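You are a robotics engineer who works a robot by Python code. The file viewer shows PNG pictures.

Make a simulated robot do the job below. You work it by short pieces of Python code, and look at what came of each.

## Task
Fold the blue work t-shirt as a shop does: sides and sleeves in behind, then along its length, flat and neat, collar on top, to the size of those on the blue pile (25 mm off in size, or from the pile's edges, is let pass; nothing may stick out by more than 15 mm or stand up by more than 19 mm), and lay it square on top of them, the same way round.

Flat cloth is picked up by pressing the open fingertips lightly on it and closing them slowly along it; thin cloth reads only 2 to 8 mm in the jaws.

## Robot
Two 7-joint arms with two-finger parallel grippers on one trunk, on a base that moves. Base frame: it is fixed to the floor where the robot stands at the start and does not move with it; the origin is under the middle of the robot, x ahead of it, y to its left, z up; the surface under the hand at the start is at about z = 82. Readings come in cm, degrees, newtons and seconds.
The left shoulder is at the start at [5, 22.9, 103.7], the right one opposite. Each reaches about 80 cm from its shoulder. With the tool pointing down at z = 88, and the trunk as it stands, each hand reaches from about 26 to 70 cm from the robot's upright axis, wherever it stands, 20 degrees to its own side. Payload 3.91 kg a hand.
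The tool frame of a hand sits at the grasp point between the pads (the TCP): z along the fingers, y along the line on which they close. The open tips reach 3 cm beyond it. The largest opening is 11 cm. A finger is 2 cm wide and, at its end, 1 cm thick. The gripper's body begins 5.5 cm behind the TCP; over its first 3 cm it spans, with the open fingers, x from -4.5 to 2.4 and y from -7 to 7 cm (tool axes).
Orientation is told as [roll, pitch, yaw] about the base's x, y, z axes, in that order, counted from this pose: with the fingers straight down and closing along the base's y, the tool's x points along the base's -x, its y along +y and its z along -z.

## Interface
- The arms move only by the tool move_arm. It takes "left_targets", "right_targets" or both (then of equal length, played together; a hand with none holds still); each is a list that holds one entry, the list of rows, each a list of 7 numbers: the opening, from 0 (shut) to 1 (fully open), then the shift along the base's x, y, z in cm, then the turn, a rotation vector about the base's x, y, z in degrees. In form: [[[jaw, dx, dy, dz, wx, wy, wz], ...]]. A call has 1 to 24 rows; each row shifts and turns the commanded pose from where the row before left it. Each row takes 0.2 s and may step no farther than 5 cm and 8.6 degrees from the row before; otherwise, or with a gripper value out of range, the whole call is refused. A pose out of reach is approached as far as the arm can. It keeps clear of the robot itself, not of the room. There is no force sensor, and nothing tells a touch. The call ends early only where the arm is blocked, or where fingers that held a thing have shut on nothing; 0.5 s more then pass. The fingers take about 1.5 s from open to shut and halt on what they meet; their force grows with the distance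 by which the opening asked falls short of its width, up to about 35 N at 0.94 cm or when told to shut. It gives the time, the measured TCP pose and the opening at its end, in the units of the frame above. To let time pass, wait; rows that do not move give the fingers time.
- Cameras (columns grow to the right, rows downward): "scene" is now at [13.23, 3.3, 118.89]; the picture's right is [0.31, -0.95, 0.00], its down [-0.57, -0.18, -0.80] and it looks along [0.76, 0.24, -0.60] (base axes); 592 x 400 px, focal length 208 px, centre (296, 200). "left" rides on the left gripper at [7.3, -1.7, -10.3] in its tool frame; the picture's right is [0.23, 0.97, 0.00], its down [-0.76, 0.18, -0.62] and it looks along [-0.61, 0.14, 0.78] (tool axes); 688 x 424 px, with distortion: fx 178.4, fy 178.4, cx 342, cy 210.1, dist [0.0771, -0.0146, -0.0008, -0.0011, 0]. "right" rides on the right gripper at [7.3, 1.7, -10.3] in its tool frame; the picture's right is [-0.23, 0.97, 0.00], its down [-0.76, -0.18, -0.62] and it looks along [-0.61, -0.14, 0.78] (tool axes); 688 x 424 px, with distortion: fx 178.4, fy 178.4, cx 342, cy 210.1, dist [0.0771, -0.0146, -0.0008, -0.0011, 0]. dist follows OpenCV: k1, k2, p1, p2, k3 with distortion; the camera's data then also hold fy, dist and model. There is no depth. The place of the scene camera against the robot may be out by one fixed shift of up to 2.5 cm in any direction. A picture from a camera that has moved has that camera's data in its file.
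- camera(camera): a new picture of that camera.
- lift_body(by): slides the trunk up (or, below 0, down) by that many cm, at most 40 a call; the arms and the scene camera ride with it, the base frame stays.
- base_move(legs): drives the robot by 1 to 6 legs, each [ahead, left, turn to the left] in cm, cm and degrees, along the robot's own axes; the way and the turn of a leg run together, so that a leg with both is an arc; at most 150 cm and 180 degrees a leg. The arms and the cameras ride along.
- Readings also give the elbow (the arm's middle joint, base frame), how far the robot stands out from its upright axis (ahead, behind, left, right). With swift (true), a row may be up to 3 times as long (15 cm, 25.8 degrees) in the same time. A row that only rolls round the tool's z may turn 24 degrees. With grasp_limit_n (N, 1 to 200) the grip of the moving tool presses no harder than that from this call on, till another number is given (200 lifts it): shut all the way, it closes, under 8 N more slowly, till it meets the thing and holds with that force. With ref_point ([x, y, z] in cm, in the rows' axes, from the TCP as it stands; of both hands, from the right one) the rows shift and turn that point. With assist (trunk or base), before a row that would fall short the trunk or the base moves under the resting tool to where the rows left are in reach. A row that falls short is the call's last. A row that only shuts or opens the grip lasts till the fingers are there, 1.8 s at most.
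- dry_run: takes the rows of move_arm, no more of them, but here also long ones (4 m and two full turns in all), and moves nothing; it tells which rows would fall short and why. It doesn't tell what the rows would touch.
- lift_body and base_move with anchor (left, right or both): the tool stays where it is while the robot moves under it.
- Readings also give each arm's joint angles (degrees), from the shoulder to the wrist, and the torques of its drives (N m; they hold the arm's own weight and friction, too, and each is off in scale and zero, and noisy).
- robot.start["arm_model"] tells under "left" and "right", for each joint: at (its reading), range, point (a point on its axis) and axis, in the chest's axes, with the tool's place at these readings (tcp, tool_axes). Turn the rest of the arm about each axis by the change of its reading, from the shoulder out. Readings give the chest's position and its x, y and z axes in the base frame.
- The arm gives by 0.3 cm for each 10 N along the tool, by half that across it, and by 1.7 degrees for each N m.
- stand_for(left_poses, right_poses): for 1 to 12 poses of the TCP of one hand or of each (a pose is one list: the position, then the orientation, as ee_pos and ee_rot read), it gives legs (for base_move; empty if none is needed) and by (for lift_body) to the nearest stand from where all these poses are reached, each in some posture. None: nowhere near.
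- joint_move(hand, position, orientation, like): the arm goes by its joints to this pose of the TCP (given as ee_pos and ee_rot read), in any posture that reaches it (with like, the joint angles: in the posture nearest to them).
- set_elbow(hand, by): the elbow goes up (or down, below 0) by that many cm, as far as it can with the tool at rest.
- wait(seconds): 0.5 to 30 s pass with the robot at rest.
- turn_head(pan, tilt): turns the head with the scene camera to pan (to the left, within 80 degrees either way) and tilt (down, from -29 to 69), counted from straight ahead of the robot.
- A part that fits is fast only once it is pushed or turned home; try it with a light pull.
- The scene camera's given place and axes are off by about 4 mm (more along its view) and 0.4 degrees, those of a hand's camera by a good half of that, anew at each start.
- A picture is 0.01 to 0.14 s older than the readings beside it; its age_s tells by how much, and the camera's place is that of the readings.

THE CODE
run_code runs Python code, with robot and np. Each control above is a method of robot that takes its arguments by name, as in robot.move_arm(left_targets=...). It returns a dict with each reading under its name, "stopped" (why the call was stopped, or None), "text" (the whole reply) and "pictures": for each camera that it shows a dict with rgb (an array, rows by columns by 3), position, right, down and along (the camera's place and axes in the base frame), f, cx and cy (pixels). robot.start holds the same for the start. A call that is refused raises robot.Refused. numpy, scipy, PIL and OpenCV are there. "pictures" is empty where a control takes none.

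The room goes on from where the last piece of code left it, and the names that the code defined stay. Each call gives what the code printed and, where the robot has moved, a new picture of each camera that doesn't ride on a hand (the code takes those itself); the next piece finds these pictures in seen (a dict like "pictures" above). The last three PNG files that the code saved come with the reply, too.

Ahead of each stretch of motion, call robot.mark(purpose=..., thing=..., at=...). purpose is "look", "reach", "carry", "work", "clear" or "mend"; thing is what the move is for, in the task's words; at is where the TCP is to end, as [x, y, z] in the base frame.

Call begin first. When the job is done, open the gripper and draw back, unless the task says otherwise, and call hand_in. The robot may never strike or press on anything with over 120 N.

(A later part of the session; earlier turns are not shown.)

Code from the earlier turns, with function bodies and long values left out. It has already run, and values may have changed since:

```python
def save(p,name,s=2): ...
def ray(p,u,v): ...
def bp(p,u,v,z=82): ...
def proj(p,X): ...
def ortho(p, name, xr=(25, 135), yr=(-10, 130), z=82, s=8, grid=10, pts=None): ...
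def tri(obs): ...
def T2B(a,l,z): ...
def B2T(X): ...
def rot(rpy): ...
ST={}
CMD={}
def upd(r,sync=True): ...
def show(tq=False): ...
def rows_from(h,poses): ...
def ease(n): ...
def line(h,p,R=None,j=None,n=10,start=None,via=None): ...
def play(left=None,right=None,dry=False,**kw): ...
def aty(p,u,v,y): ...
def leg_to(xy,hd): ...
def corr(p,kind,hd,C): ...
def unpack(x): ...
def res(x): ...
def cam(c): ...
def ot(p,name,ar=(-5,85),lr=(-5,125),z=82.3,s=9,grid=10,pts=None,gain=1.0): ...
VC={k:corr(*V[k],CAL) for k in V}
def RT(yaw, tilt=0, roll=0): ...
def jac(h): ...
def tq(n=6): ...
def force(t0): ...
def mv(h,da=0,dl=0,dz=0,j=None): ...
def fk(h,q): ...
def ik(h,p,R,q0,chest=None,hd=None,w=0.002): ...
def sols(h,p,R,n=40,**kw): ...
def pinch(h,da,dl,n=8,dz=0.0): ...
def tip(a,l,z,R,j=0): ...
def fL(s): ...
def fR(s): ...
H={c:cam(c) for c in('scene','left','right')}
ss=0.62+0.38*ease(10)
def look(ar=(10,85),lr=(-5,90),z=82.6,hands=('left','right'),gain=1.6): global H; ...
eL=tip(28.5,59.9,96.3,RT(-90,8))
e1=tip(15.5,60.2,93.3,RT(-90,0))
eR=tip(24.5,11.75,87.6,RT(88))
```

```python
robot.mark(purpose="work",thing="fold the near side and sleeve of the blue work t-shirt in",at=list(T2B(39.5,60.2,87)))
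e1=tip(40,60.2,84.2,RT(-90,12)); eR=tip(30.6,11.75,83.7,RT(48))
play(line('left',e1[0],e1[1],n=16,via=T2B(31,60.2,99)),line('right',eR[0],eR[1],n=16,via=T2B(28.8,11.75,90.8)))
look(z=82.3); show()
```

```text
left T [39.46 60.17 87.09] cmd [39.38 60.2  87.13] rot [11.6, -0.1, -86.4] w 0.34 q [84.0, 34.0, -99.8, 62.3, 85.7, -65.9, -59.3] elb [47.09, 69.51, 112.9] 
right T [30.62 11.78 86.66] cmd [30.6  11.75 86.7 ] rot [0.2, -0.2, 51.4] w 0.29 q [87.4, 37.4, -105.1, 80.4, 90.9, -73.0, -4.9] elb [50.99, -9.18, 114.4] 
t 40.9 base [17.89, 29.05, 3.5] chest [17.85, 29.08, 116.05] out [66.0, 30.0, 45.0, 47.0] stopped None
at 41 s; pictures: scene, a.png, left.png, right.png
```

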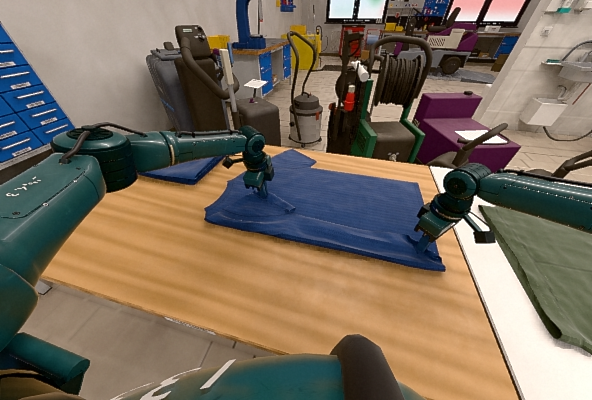

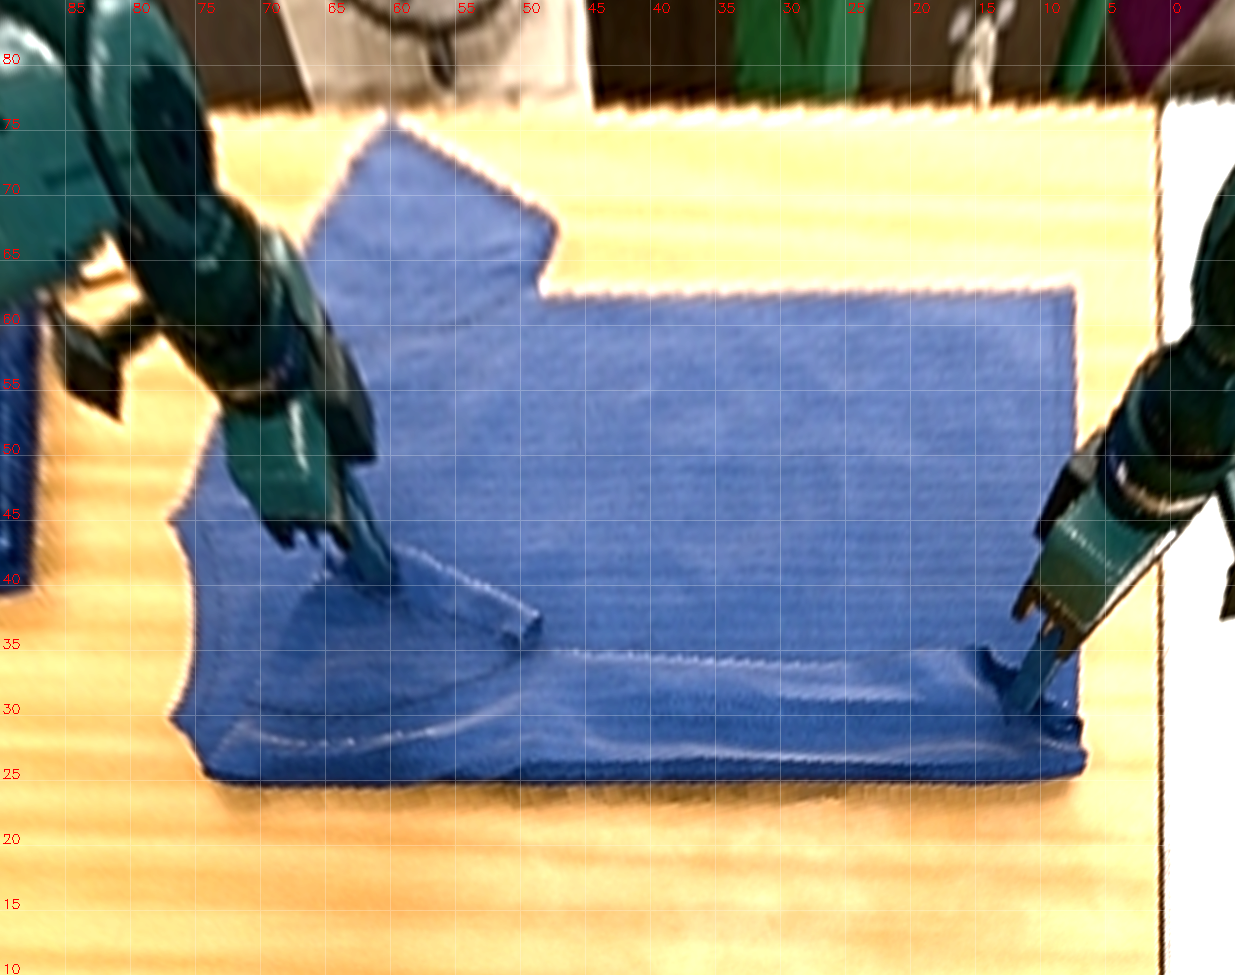

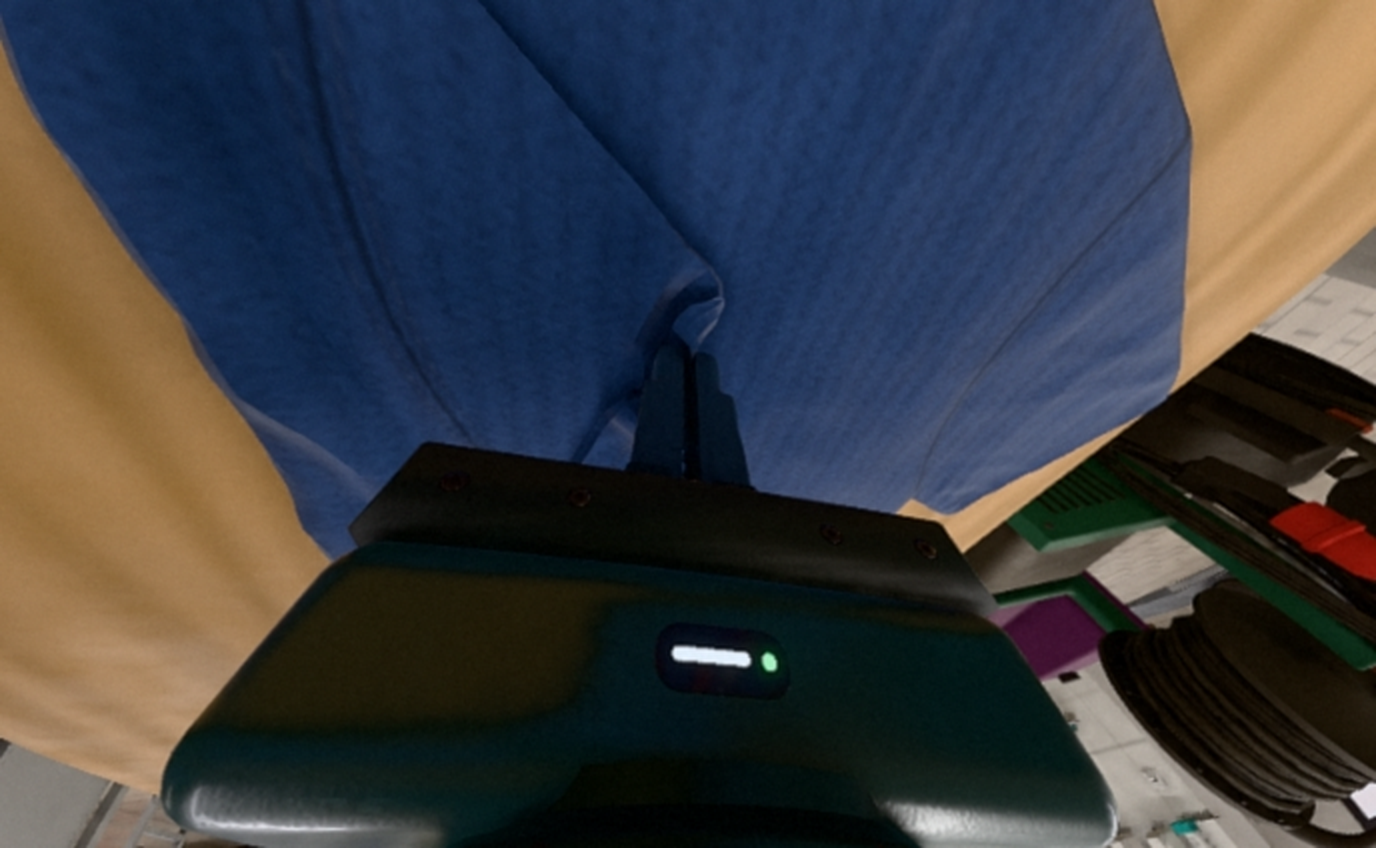

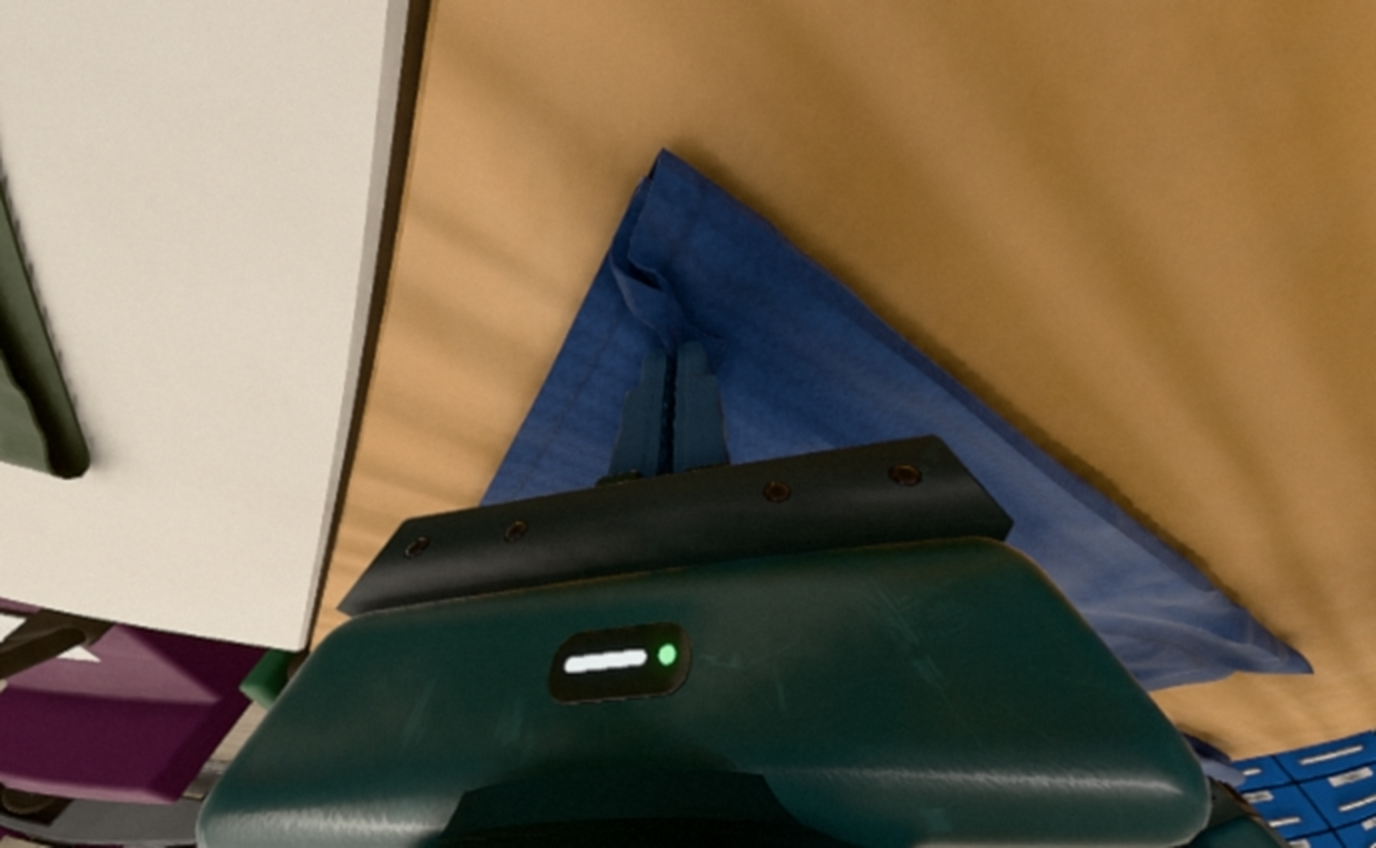

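```python
robot.mark(purpose="clear",thing="near side of the blue work t-shirt",at=list(T2B(40,60,100)))
pl=[mv('left',0.6,0,-0.2),mv('left',1.2,0,-0.4),mv('left',1.6,0,-0.4,0.1),mv('left',2.2,0,-0.4,0.2),mv('left',2.8,0,-0.4,0.3),mv('left',4.2,0,-0.4,0.35),mv('left',5.8,0,-0.3,0.4),mv('left',7.2,0,0.5,0.4)]
pr=[mv('right',0.2,0,0),mv('right',0.4,0,-0.1),mv('right',0.8,-0.3,-0.1,0.1),mv('right',1.2,-0.7,-0.1,0.2),mv('right',1.6,-1.1,-0.1,0.3),mv('right',2.8,-2,-0.1,0.35),mv('right',4.2,-3,0,0.4),mv('right',5.4,-3.8,0.8,0.4)]
for i,tl in zip(range(2,8),(14,17,20,23,26,28)):
    p,R,j=pl[i]; tp=B2T(p+R.apply([0,0,-3.])); pl[i]=tip(*tp,RT(-90,tl),j)
pl+=line('left',T2B(33,62,101),RT(-90,8),n=7,start=pl[-1],via=T2B(47,60,96)); pr+=line('right',T2B(27,7,101),RT(70),n=7,start=pr[-1],via=T2B(37,7,95))
if 'every row' in play(pl,pr,dry=True)['text']:
    play(pl,pr); show(); look(z=82.5)
```

```text
every row is in reach
left T [ 33.05  61.99 100.93] cmd [ 33.  62. 101.] rot [7.7, 0.0, -86.6] w 4.39 q [100.0, 46.6, -97.9, 82.6, 92.4, -84.0, -54.3] elb [42.61, 74.71, 119.4] 
right T [ 27.02   7.02 100.99] cmd [ 27.   7. 101.] rot [-0.2, 0.0, 73.2] w 4.43 q [103.5, 50.1, -101.1, 93.4, 98.3, -88.8, -27.4] elb [46.41, -14.71, 120.32] 
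t 44.5 base [17.9, 29.05, 3.5] chest [17.87, 29.08, 115.69] out [60.0, 30.0, 51.0, 52.0] stopped None
at 45 s; pictures: scene, a.png, left.png, right.png
```

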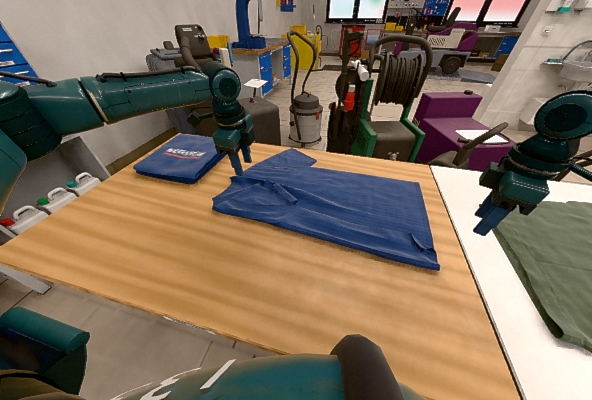

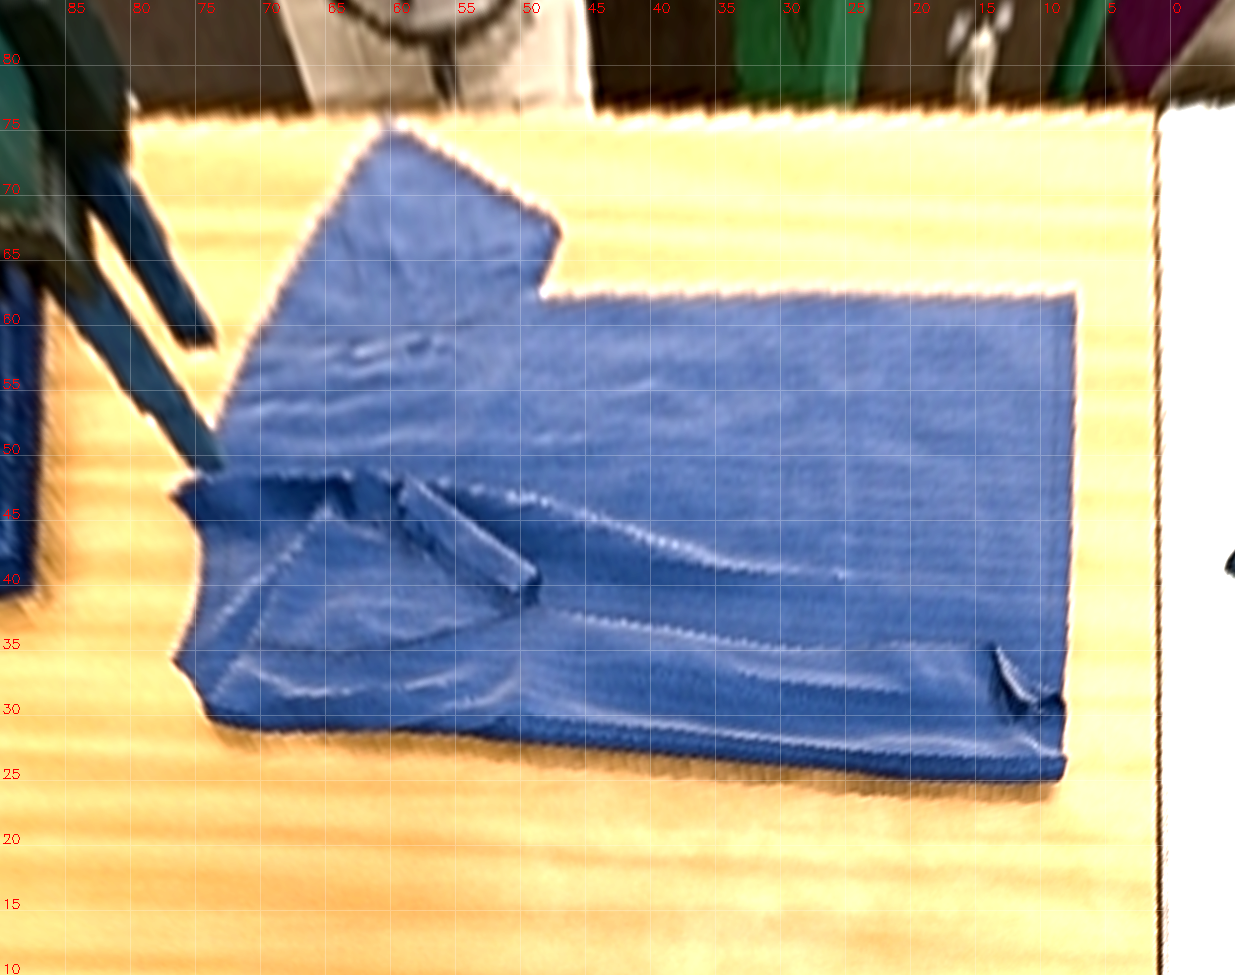

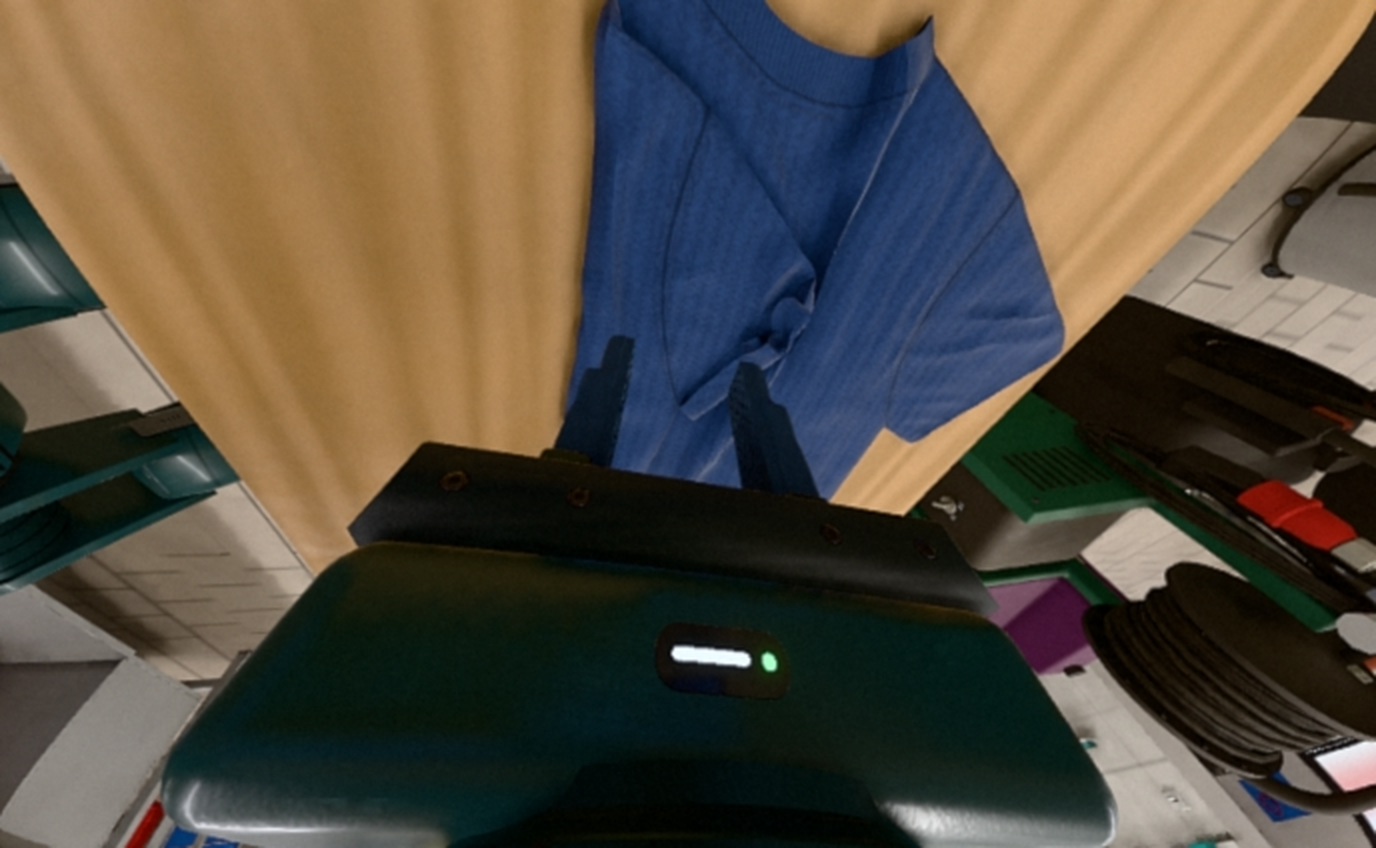

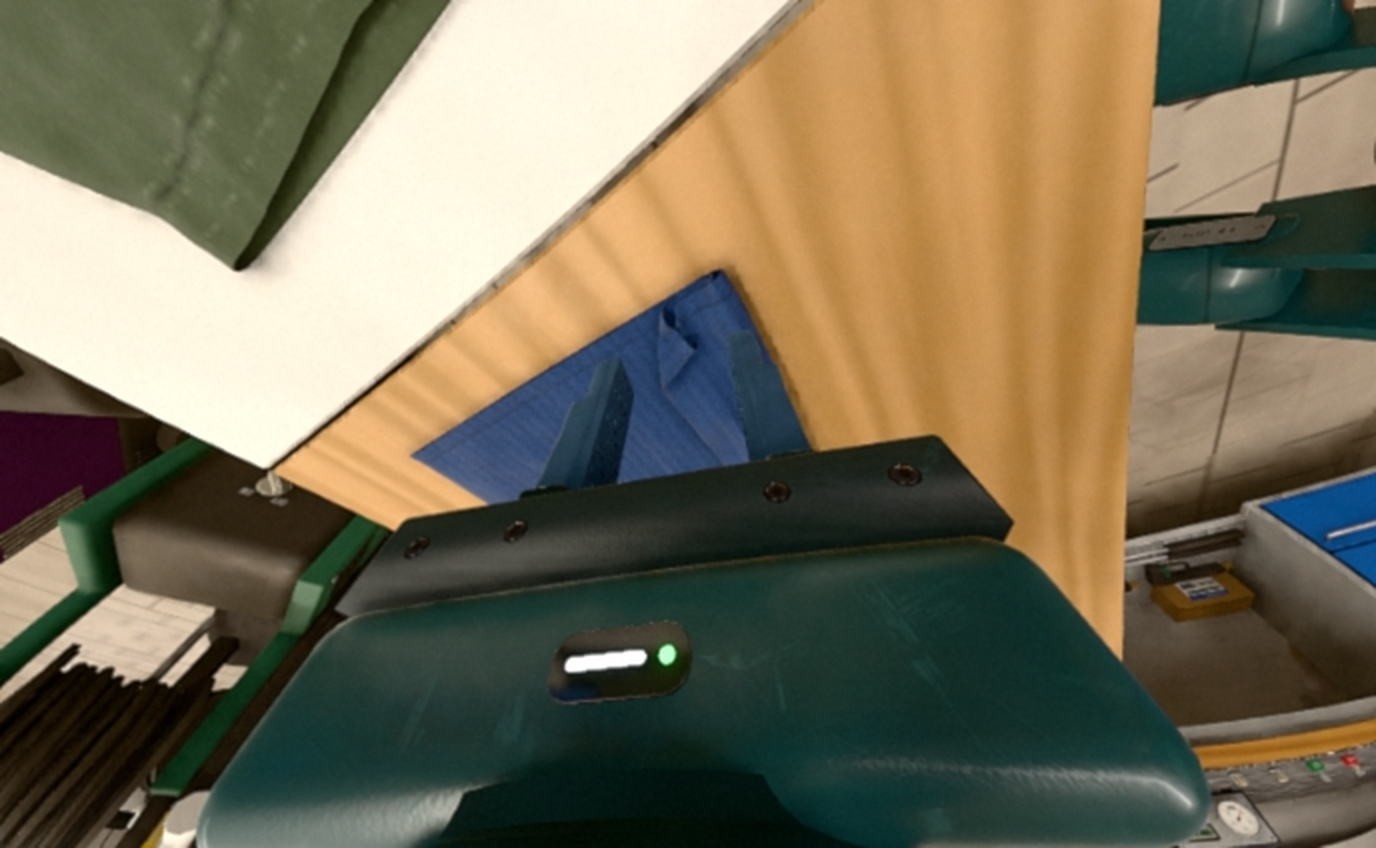

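```python
s0=VC['s0']; s4=VC['s3']
for n,(a,b) in dict(purple=((1393,413),(1562,437)),green=((1128,375),(1272,398)),greenL=((1000,380),(1125,403)),box=((762,322),(834,320)),scrub=((490,118),(527,75)),handle=((1318,338),(1522,372)),vac=((857,315),(920,285)),card=((705,268),(766,249)),bin=((432,195),(452,150))).items():
    X,e=tri([(s0,a[0]/3,a[1]/3),(s4,b[0]/3,b[1]/3)]); print(n,B2T(X).round(0),e)
print('wall',B2T(bp(H['scene'],110,168,0)).round(0),B2T(bp(H['scene'],150,143,0)).round(0))
ot(H['left'],'a.png',ar=(20,60),lr=(38,80),z=83,s=24,grid=5,gain=1.8)
ot(H['right'],'b.png',ar=(20,45),lr=(2,30),z=83,s=28,grid=5,gain=1.8)
ot(H['scene'],'floor.png',ar=(-50,330),lr=(-100,300),z=0,s=2.5,grid=50)
```

```text
purple [160. -82.  61.] [0.18, 0.18]
green [138. -12.  72.] [0.08, 0.08]
greenL [130.  19.  70.] [0.01, 0.01]
box [161.  96.  72.] [0.69, 0.69]
scrub [165. 176. 122.] [0.15, 0.15]
handle [127. -46.  85.] [0.16, 0.16]
vac [255.  93.  56.] [0.43, 0.43]
card [183. 124.  83.] [0.34, 0.34]
bin [213. 255.  99.] [0.15, 0.15]
wall [127. 286.   0.] [189. 288.   0.]
at 45 s; pictures: a.png, b.png, floor.png
```

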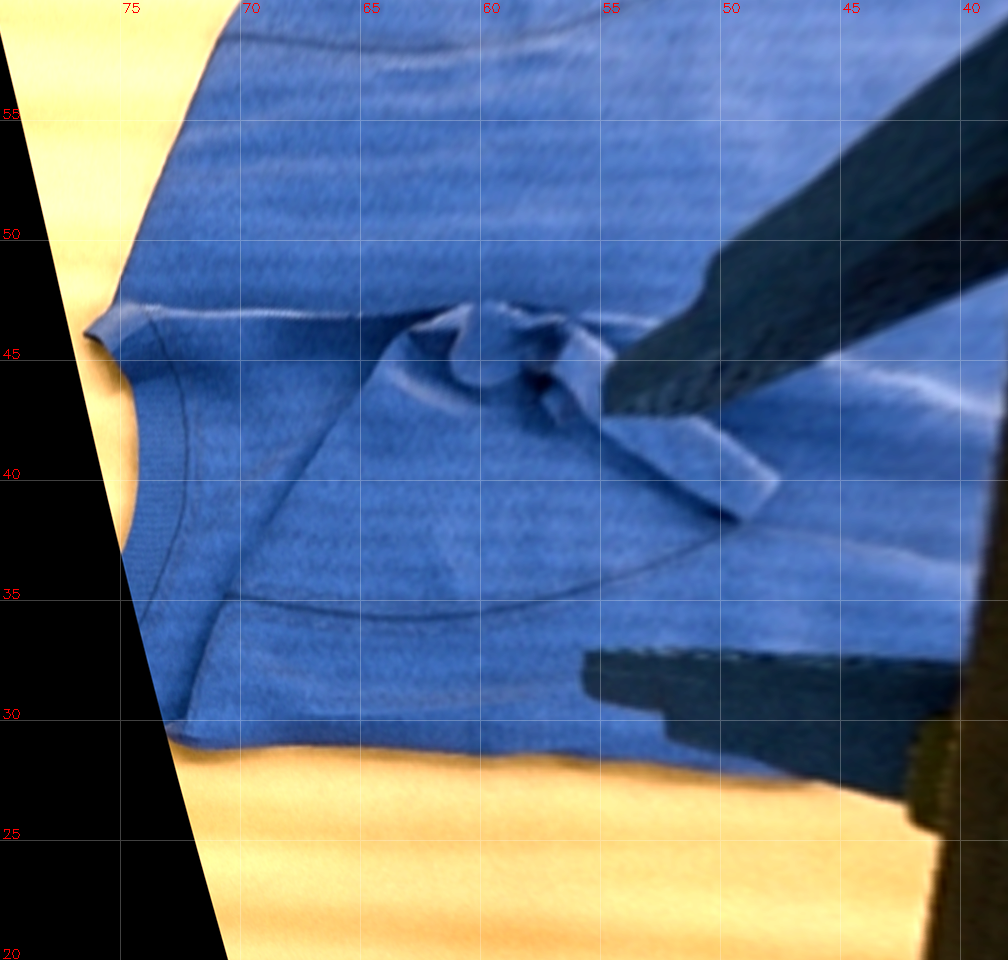

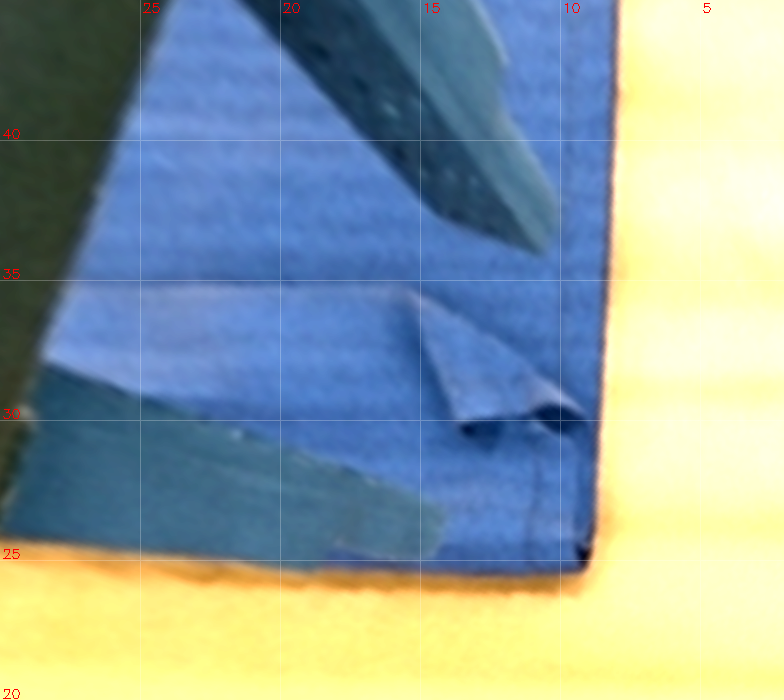

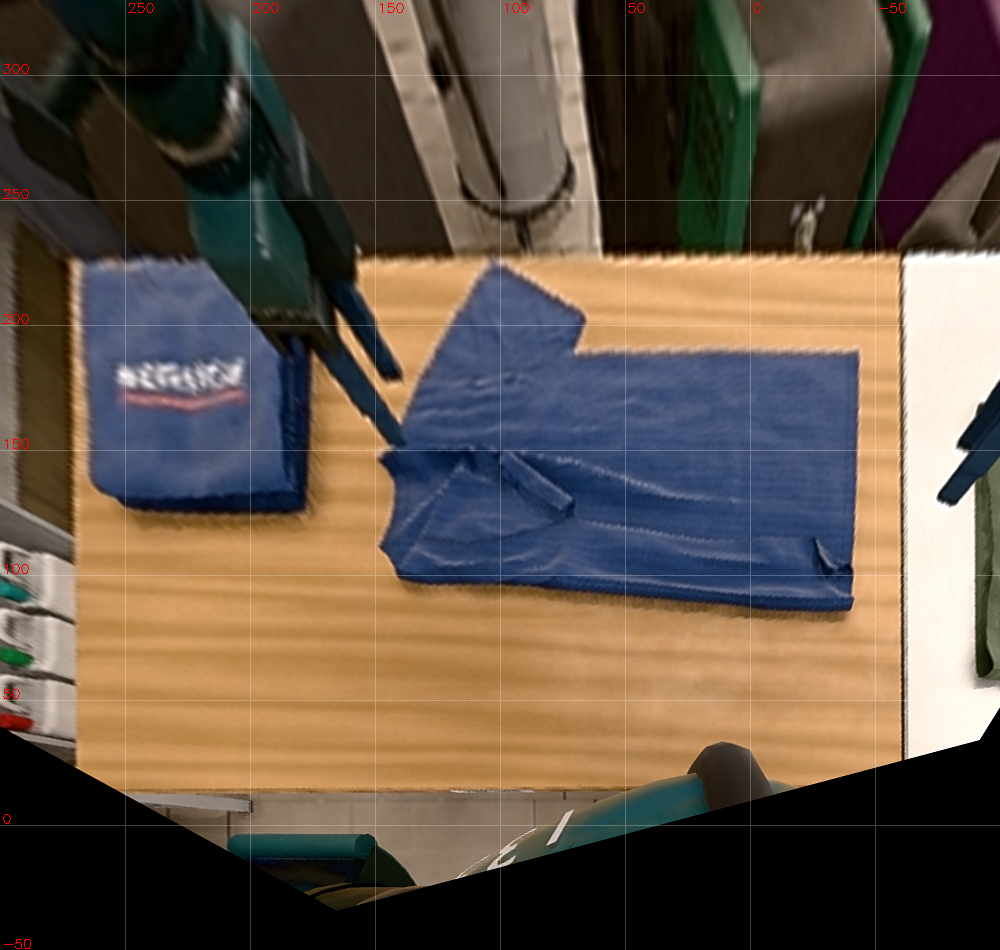

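```python
robot.mark(purpose="reach",thing="folded edge of the blue work t-shirt",at=list(T2B(31.3,64.5,85.6)))
pl=line('left',T2B(31.3,64.5,86.6),RT(0),0.95,n=16,via=T2B(31,64.5,97)); pr=line('right',T2B(27.4,17.5,86.6),RT(0),0.95,n=16,via=T2B(27,17.5,97))
r=robot.dry_run(left_targets=[rows_from('left',pl+[(T2B(4,64.5,85.6),RT(0),0.95)])],right_targets=[rows_from('right',pr+[(T2B(4,17.5,85.6),RT(0),0.95)])]); print(r['text'])
def zs(): return [(round(ST[h+'_ee_pos'][2],2),round(float(CMD[h][0][2]),2)) for h in('left','right')]
if 'every row' in r['text']:
    play(pl,pr); t0=tq(); print(zs())
    play([mv('left',dz=-0.5),mv('left',dz=-1.0)],[mv('right',dz=-0.5),mv('right',dz=-1.0)]); print(zs(),force(t0)); show()
    look(z=82.5)
```

```text
every row is in reach
[(86.53, 86.6), (86.59, 86.6)]
[(85.91, 85.6), (85.79, 85.6)] {'left': array([-2.7,  1. ,  6. ]), 'right': array([0.4, 0.1, 3.4])}
left T [31.31 64.48 85.91] cmd [31.3 64.5 85.6] rot [-0.2, -0.1, 3.4] w 10.49 q [85.3, 45.4, -102.9, 75.5, 91.1, -73.3, 30.2] elb [43.2, 74.3, 113.4] 
right T [27.42 17.54 85.79] cmd [27.4 17.5 85.6] rot [0.0, 0.0, 3.5] w 10.26 q [89.0, 33.0, -108.7, 87.8, 90.0, -70.8, 54.9] elb [52.09, -7.11, 114.6] 
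t 49.6 base [17.89, 29.05, 3.5] chest [17.8, 29.06, 115.69] out [58.0, 30.0, 50.0, 45.0] stopped None
at 50 s; pictures: scene, a.png, left.png, right.png
```

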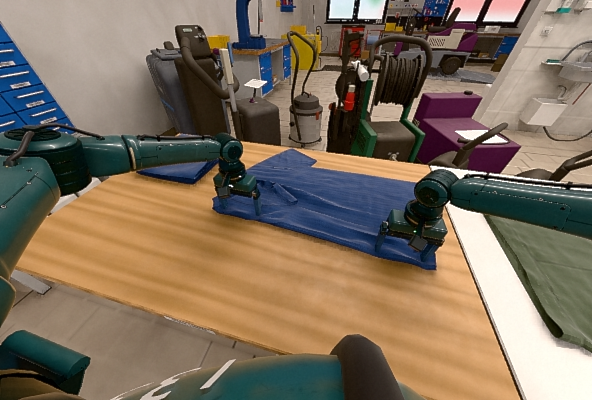

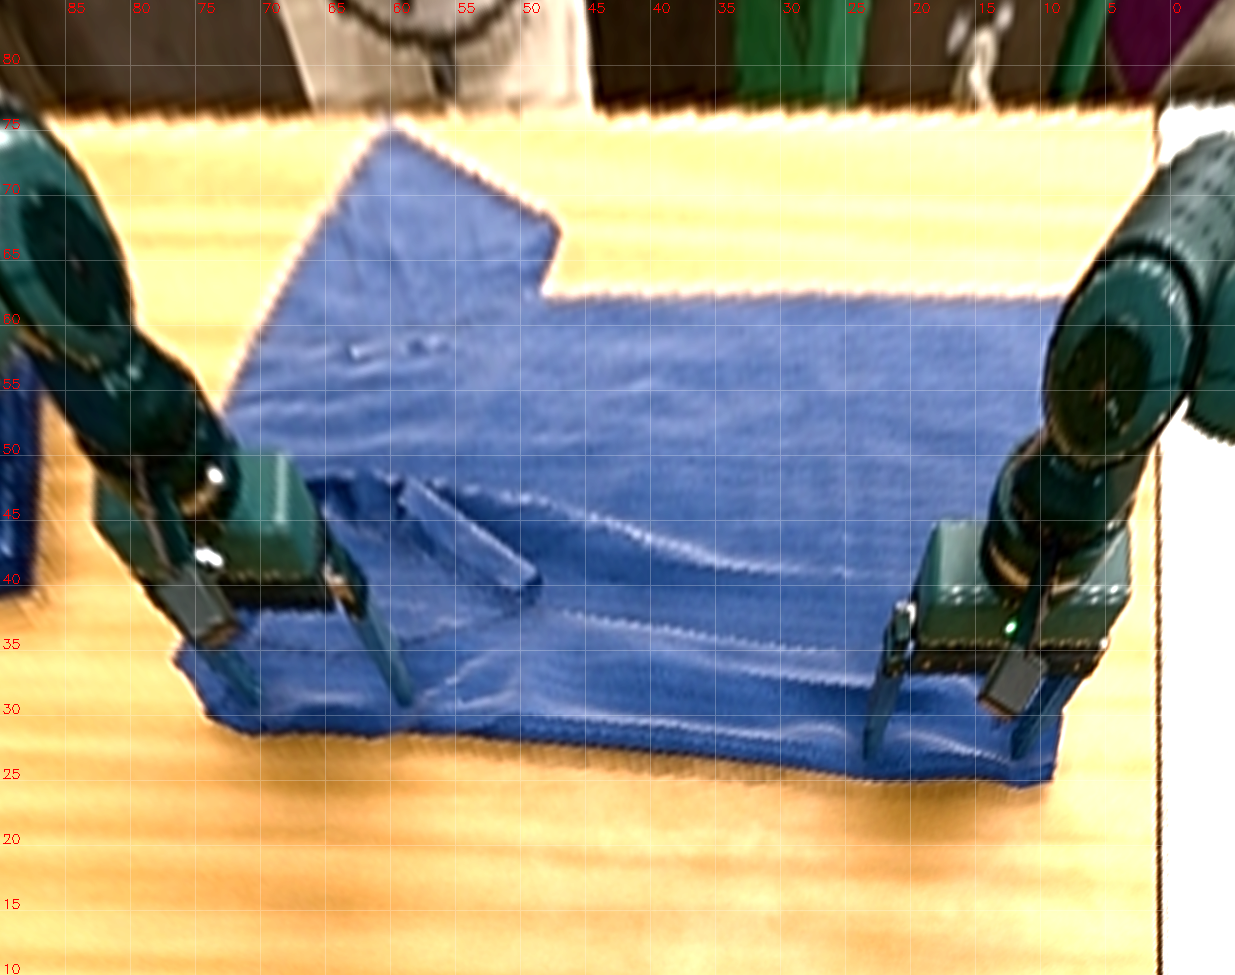

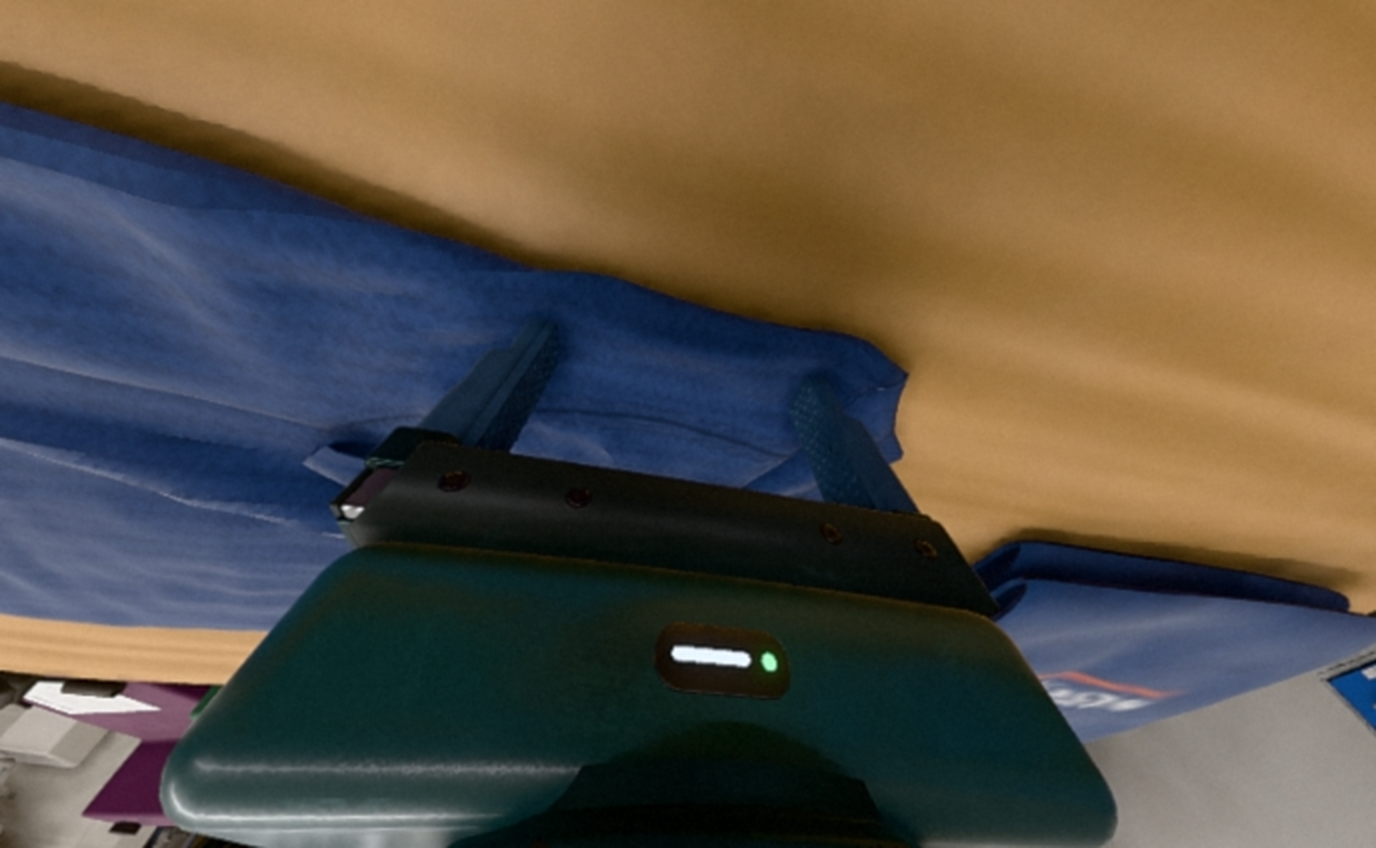

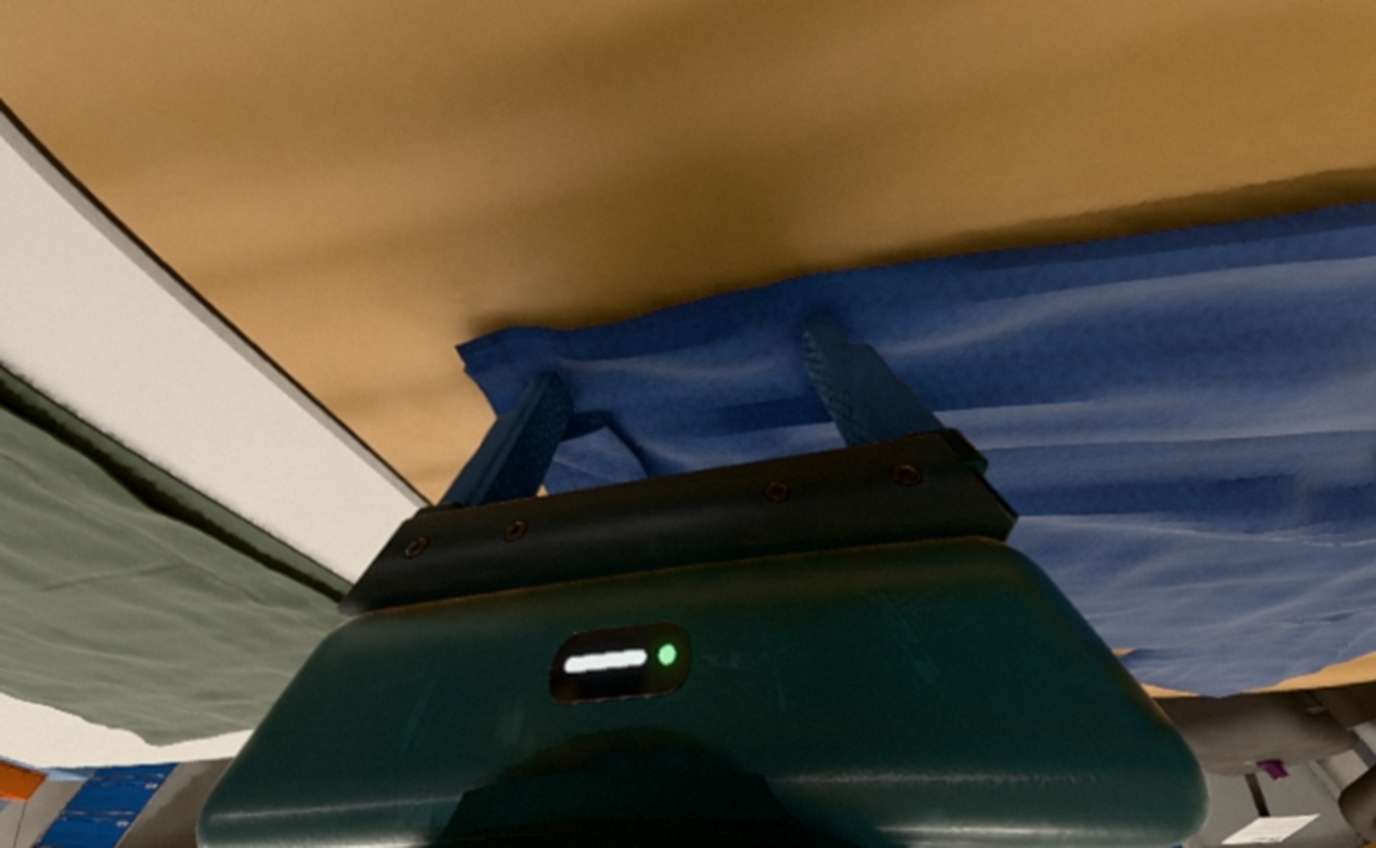

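```python
robot.mark(purpose="work",thing="draw the blue work t-shirt nearer and pull out the ridge",at=list(T2B(19,64.8,85.6)))
pl=line('left',T2B(19.2,64.8,85.6),RT(3),n=12,via=T2B(23,64.8,85.6)); pr=line('right',T2B(19.4,16.9,85.5),RT(3),n=12,via=T2B(26,16.9,85.5))
play(pl,pr); print(zs(),force(t0)); look(ar=(0,75),z=82.5,hands=())
```

```text
[(85.85, 85.6), (85.72, 85.5)] {'left': array([ 1. ,  1.9, 11.8]), 'right': array([ 2.1, -2.1, 10.4])}
at 54 s; pictures: scene, a.png
```

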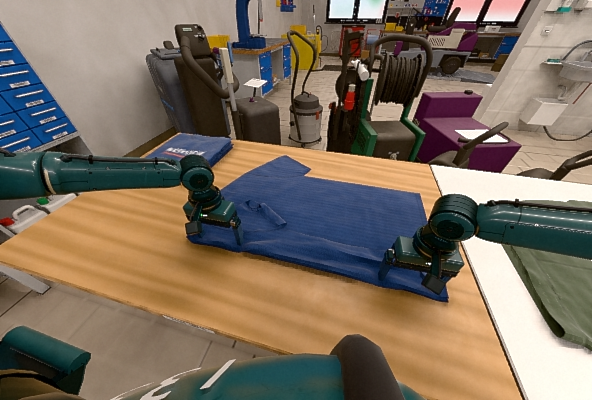

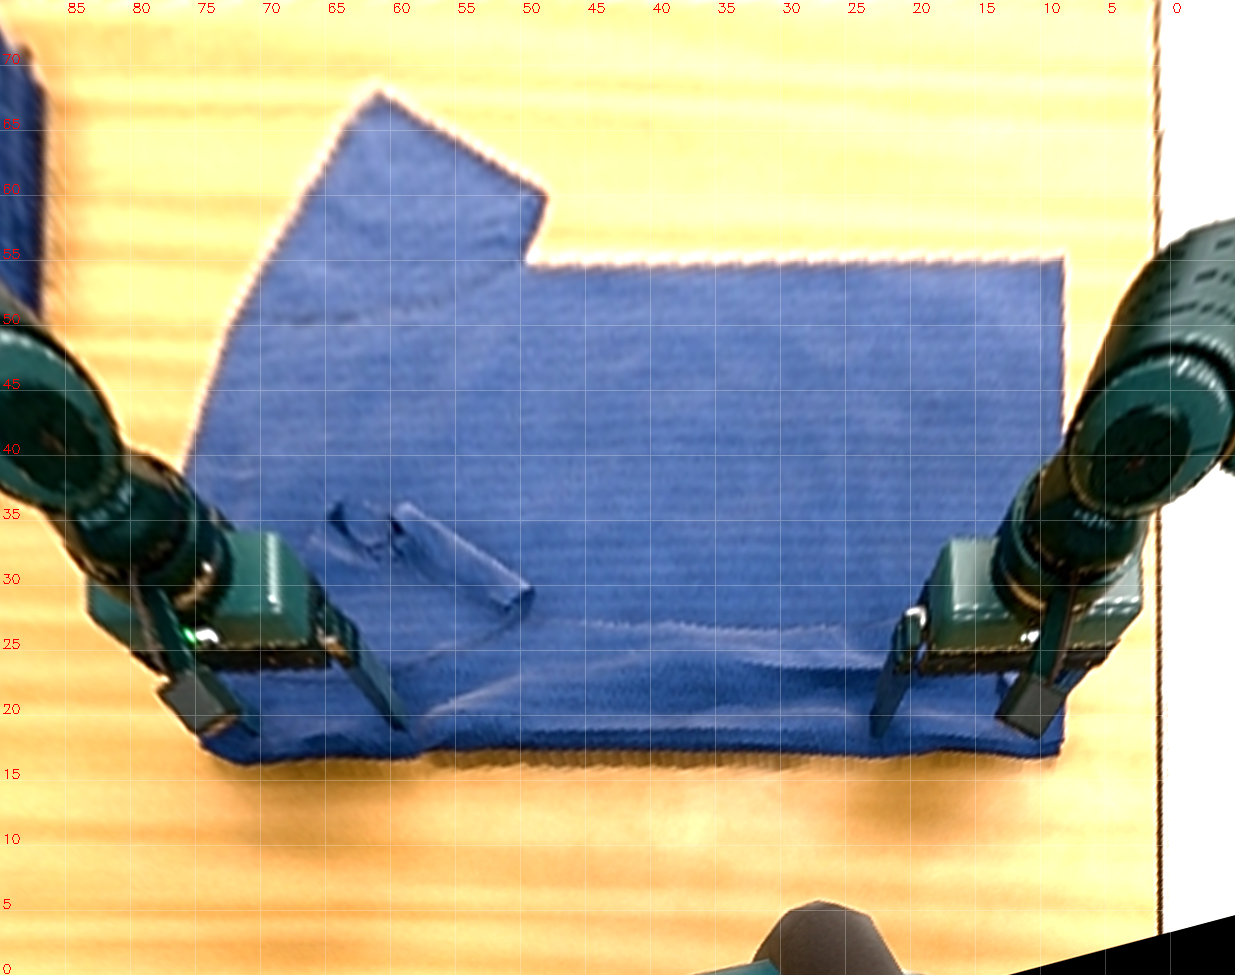

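```python
robot.mark(purpose="work",thing="draw the blue work t-shirt nearer",at=list(T2B(3.2,64.8,85.6)))
pl=line('left',T2B(3.3,64.8,85.55),RT(3),n=13); pr=line('right',T2B(3.2,16.9,85.45),RT(3),n=13)
pl+=[pl[-1]]; pr+=[pr[-1]]
pl+=line('left',T2B(5,66,93),RT(3),n=5,start=pl[-1],via=T2B(3.3,64.8,90)); pr+=line('right',T2B(5,15,93),RT(3),n=5,start=pr[-1],via=T2B(3.2,16.9,90))
if 'every row' in play(pl,pr,dry=True)['text']:
    play(pl,pr); show(); look(ar=(-8,65),z=82.6,hands=())
    ot(H['left'],'b.png',ar=(-3,30),lr=(35,82),z=83,s=24,grid=5,gain=1.8)
    ot(H['right'],'c.png',ar=(-3,30),lr=(2,45),z=83,s=24,grid=5,gain=1.8)
```

```text
every row is in reach
left T [ 5.04 65.98 93.05] cmd [ 5. 66. 93.] rot [-0.3, 0.0, 6.6] w 10.49 q [90.9, 90.2, -100.2, 139.8, 83.1, -83.8, 53.1] elb [21.39, 83.31, 115.39] 
right T [ 4.99 14.98 93.08] cmd [ 5. 15. 93.] rot [0.1, 0.0, 6.5] w 10.49 q [100.2, 57.0, -110.4, 143.1, 83.8, -78.4, 82.6] elb [44.01, -17.31, 118.32] 
t 58.0 base [17.89, 29.05, 3.5] chest [17.84, 29.07, 115.74] out [32.0, 30.0, 60.0, 54.0] stopped None
at 58 s; pictures: scene, a.png, b.png, c.png
```

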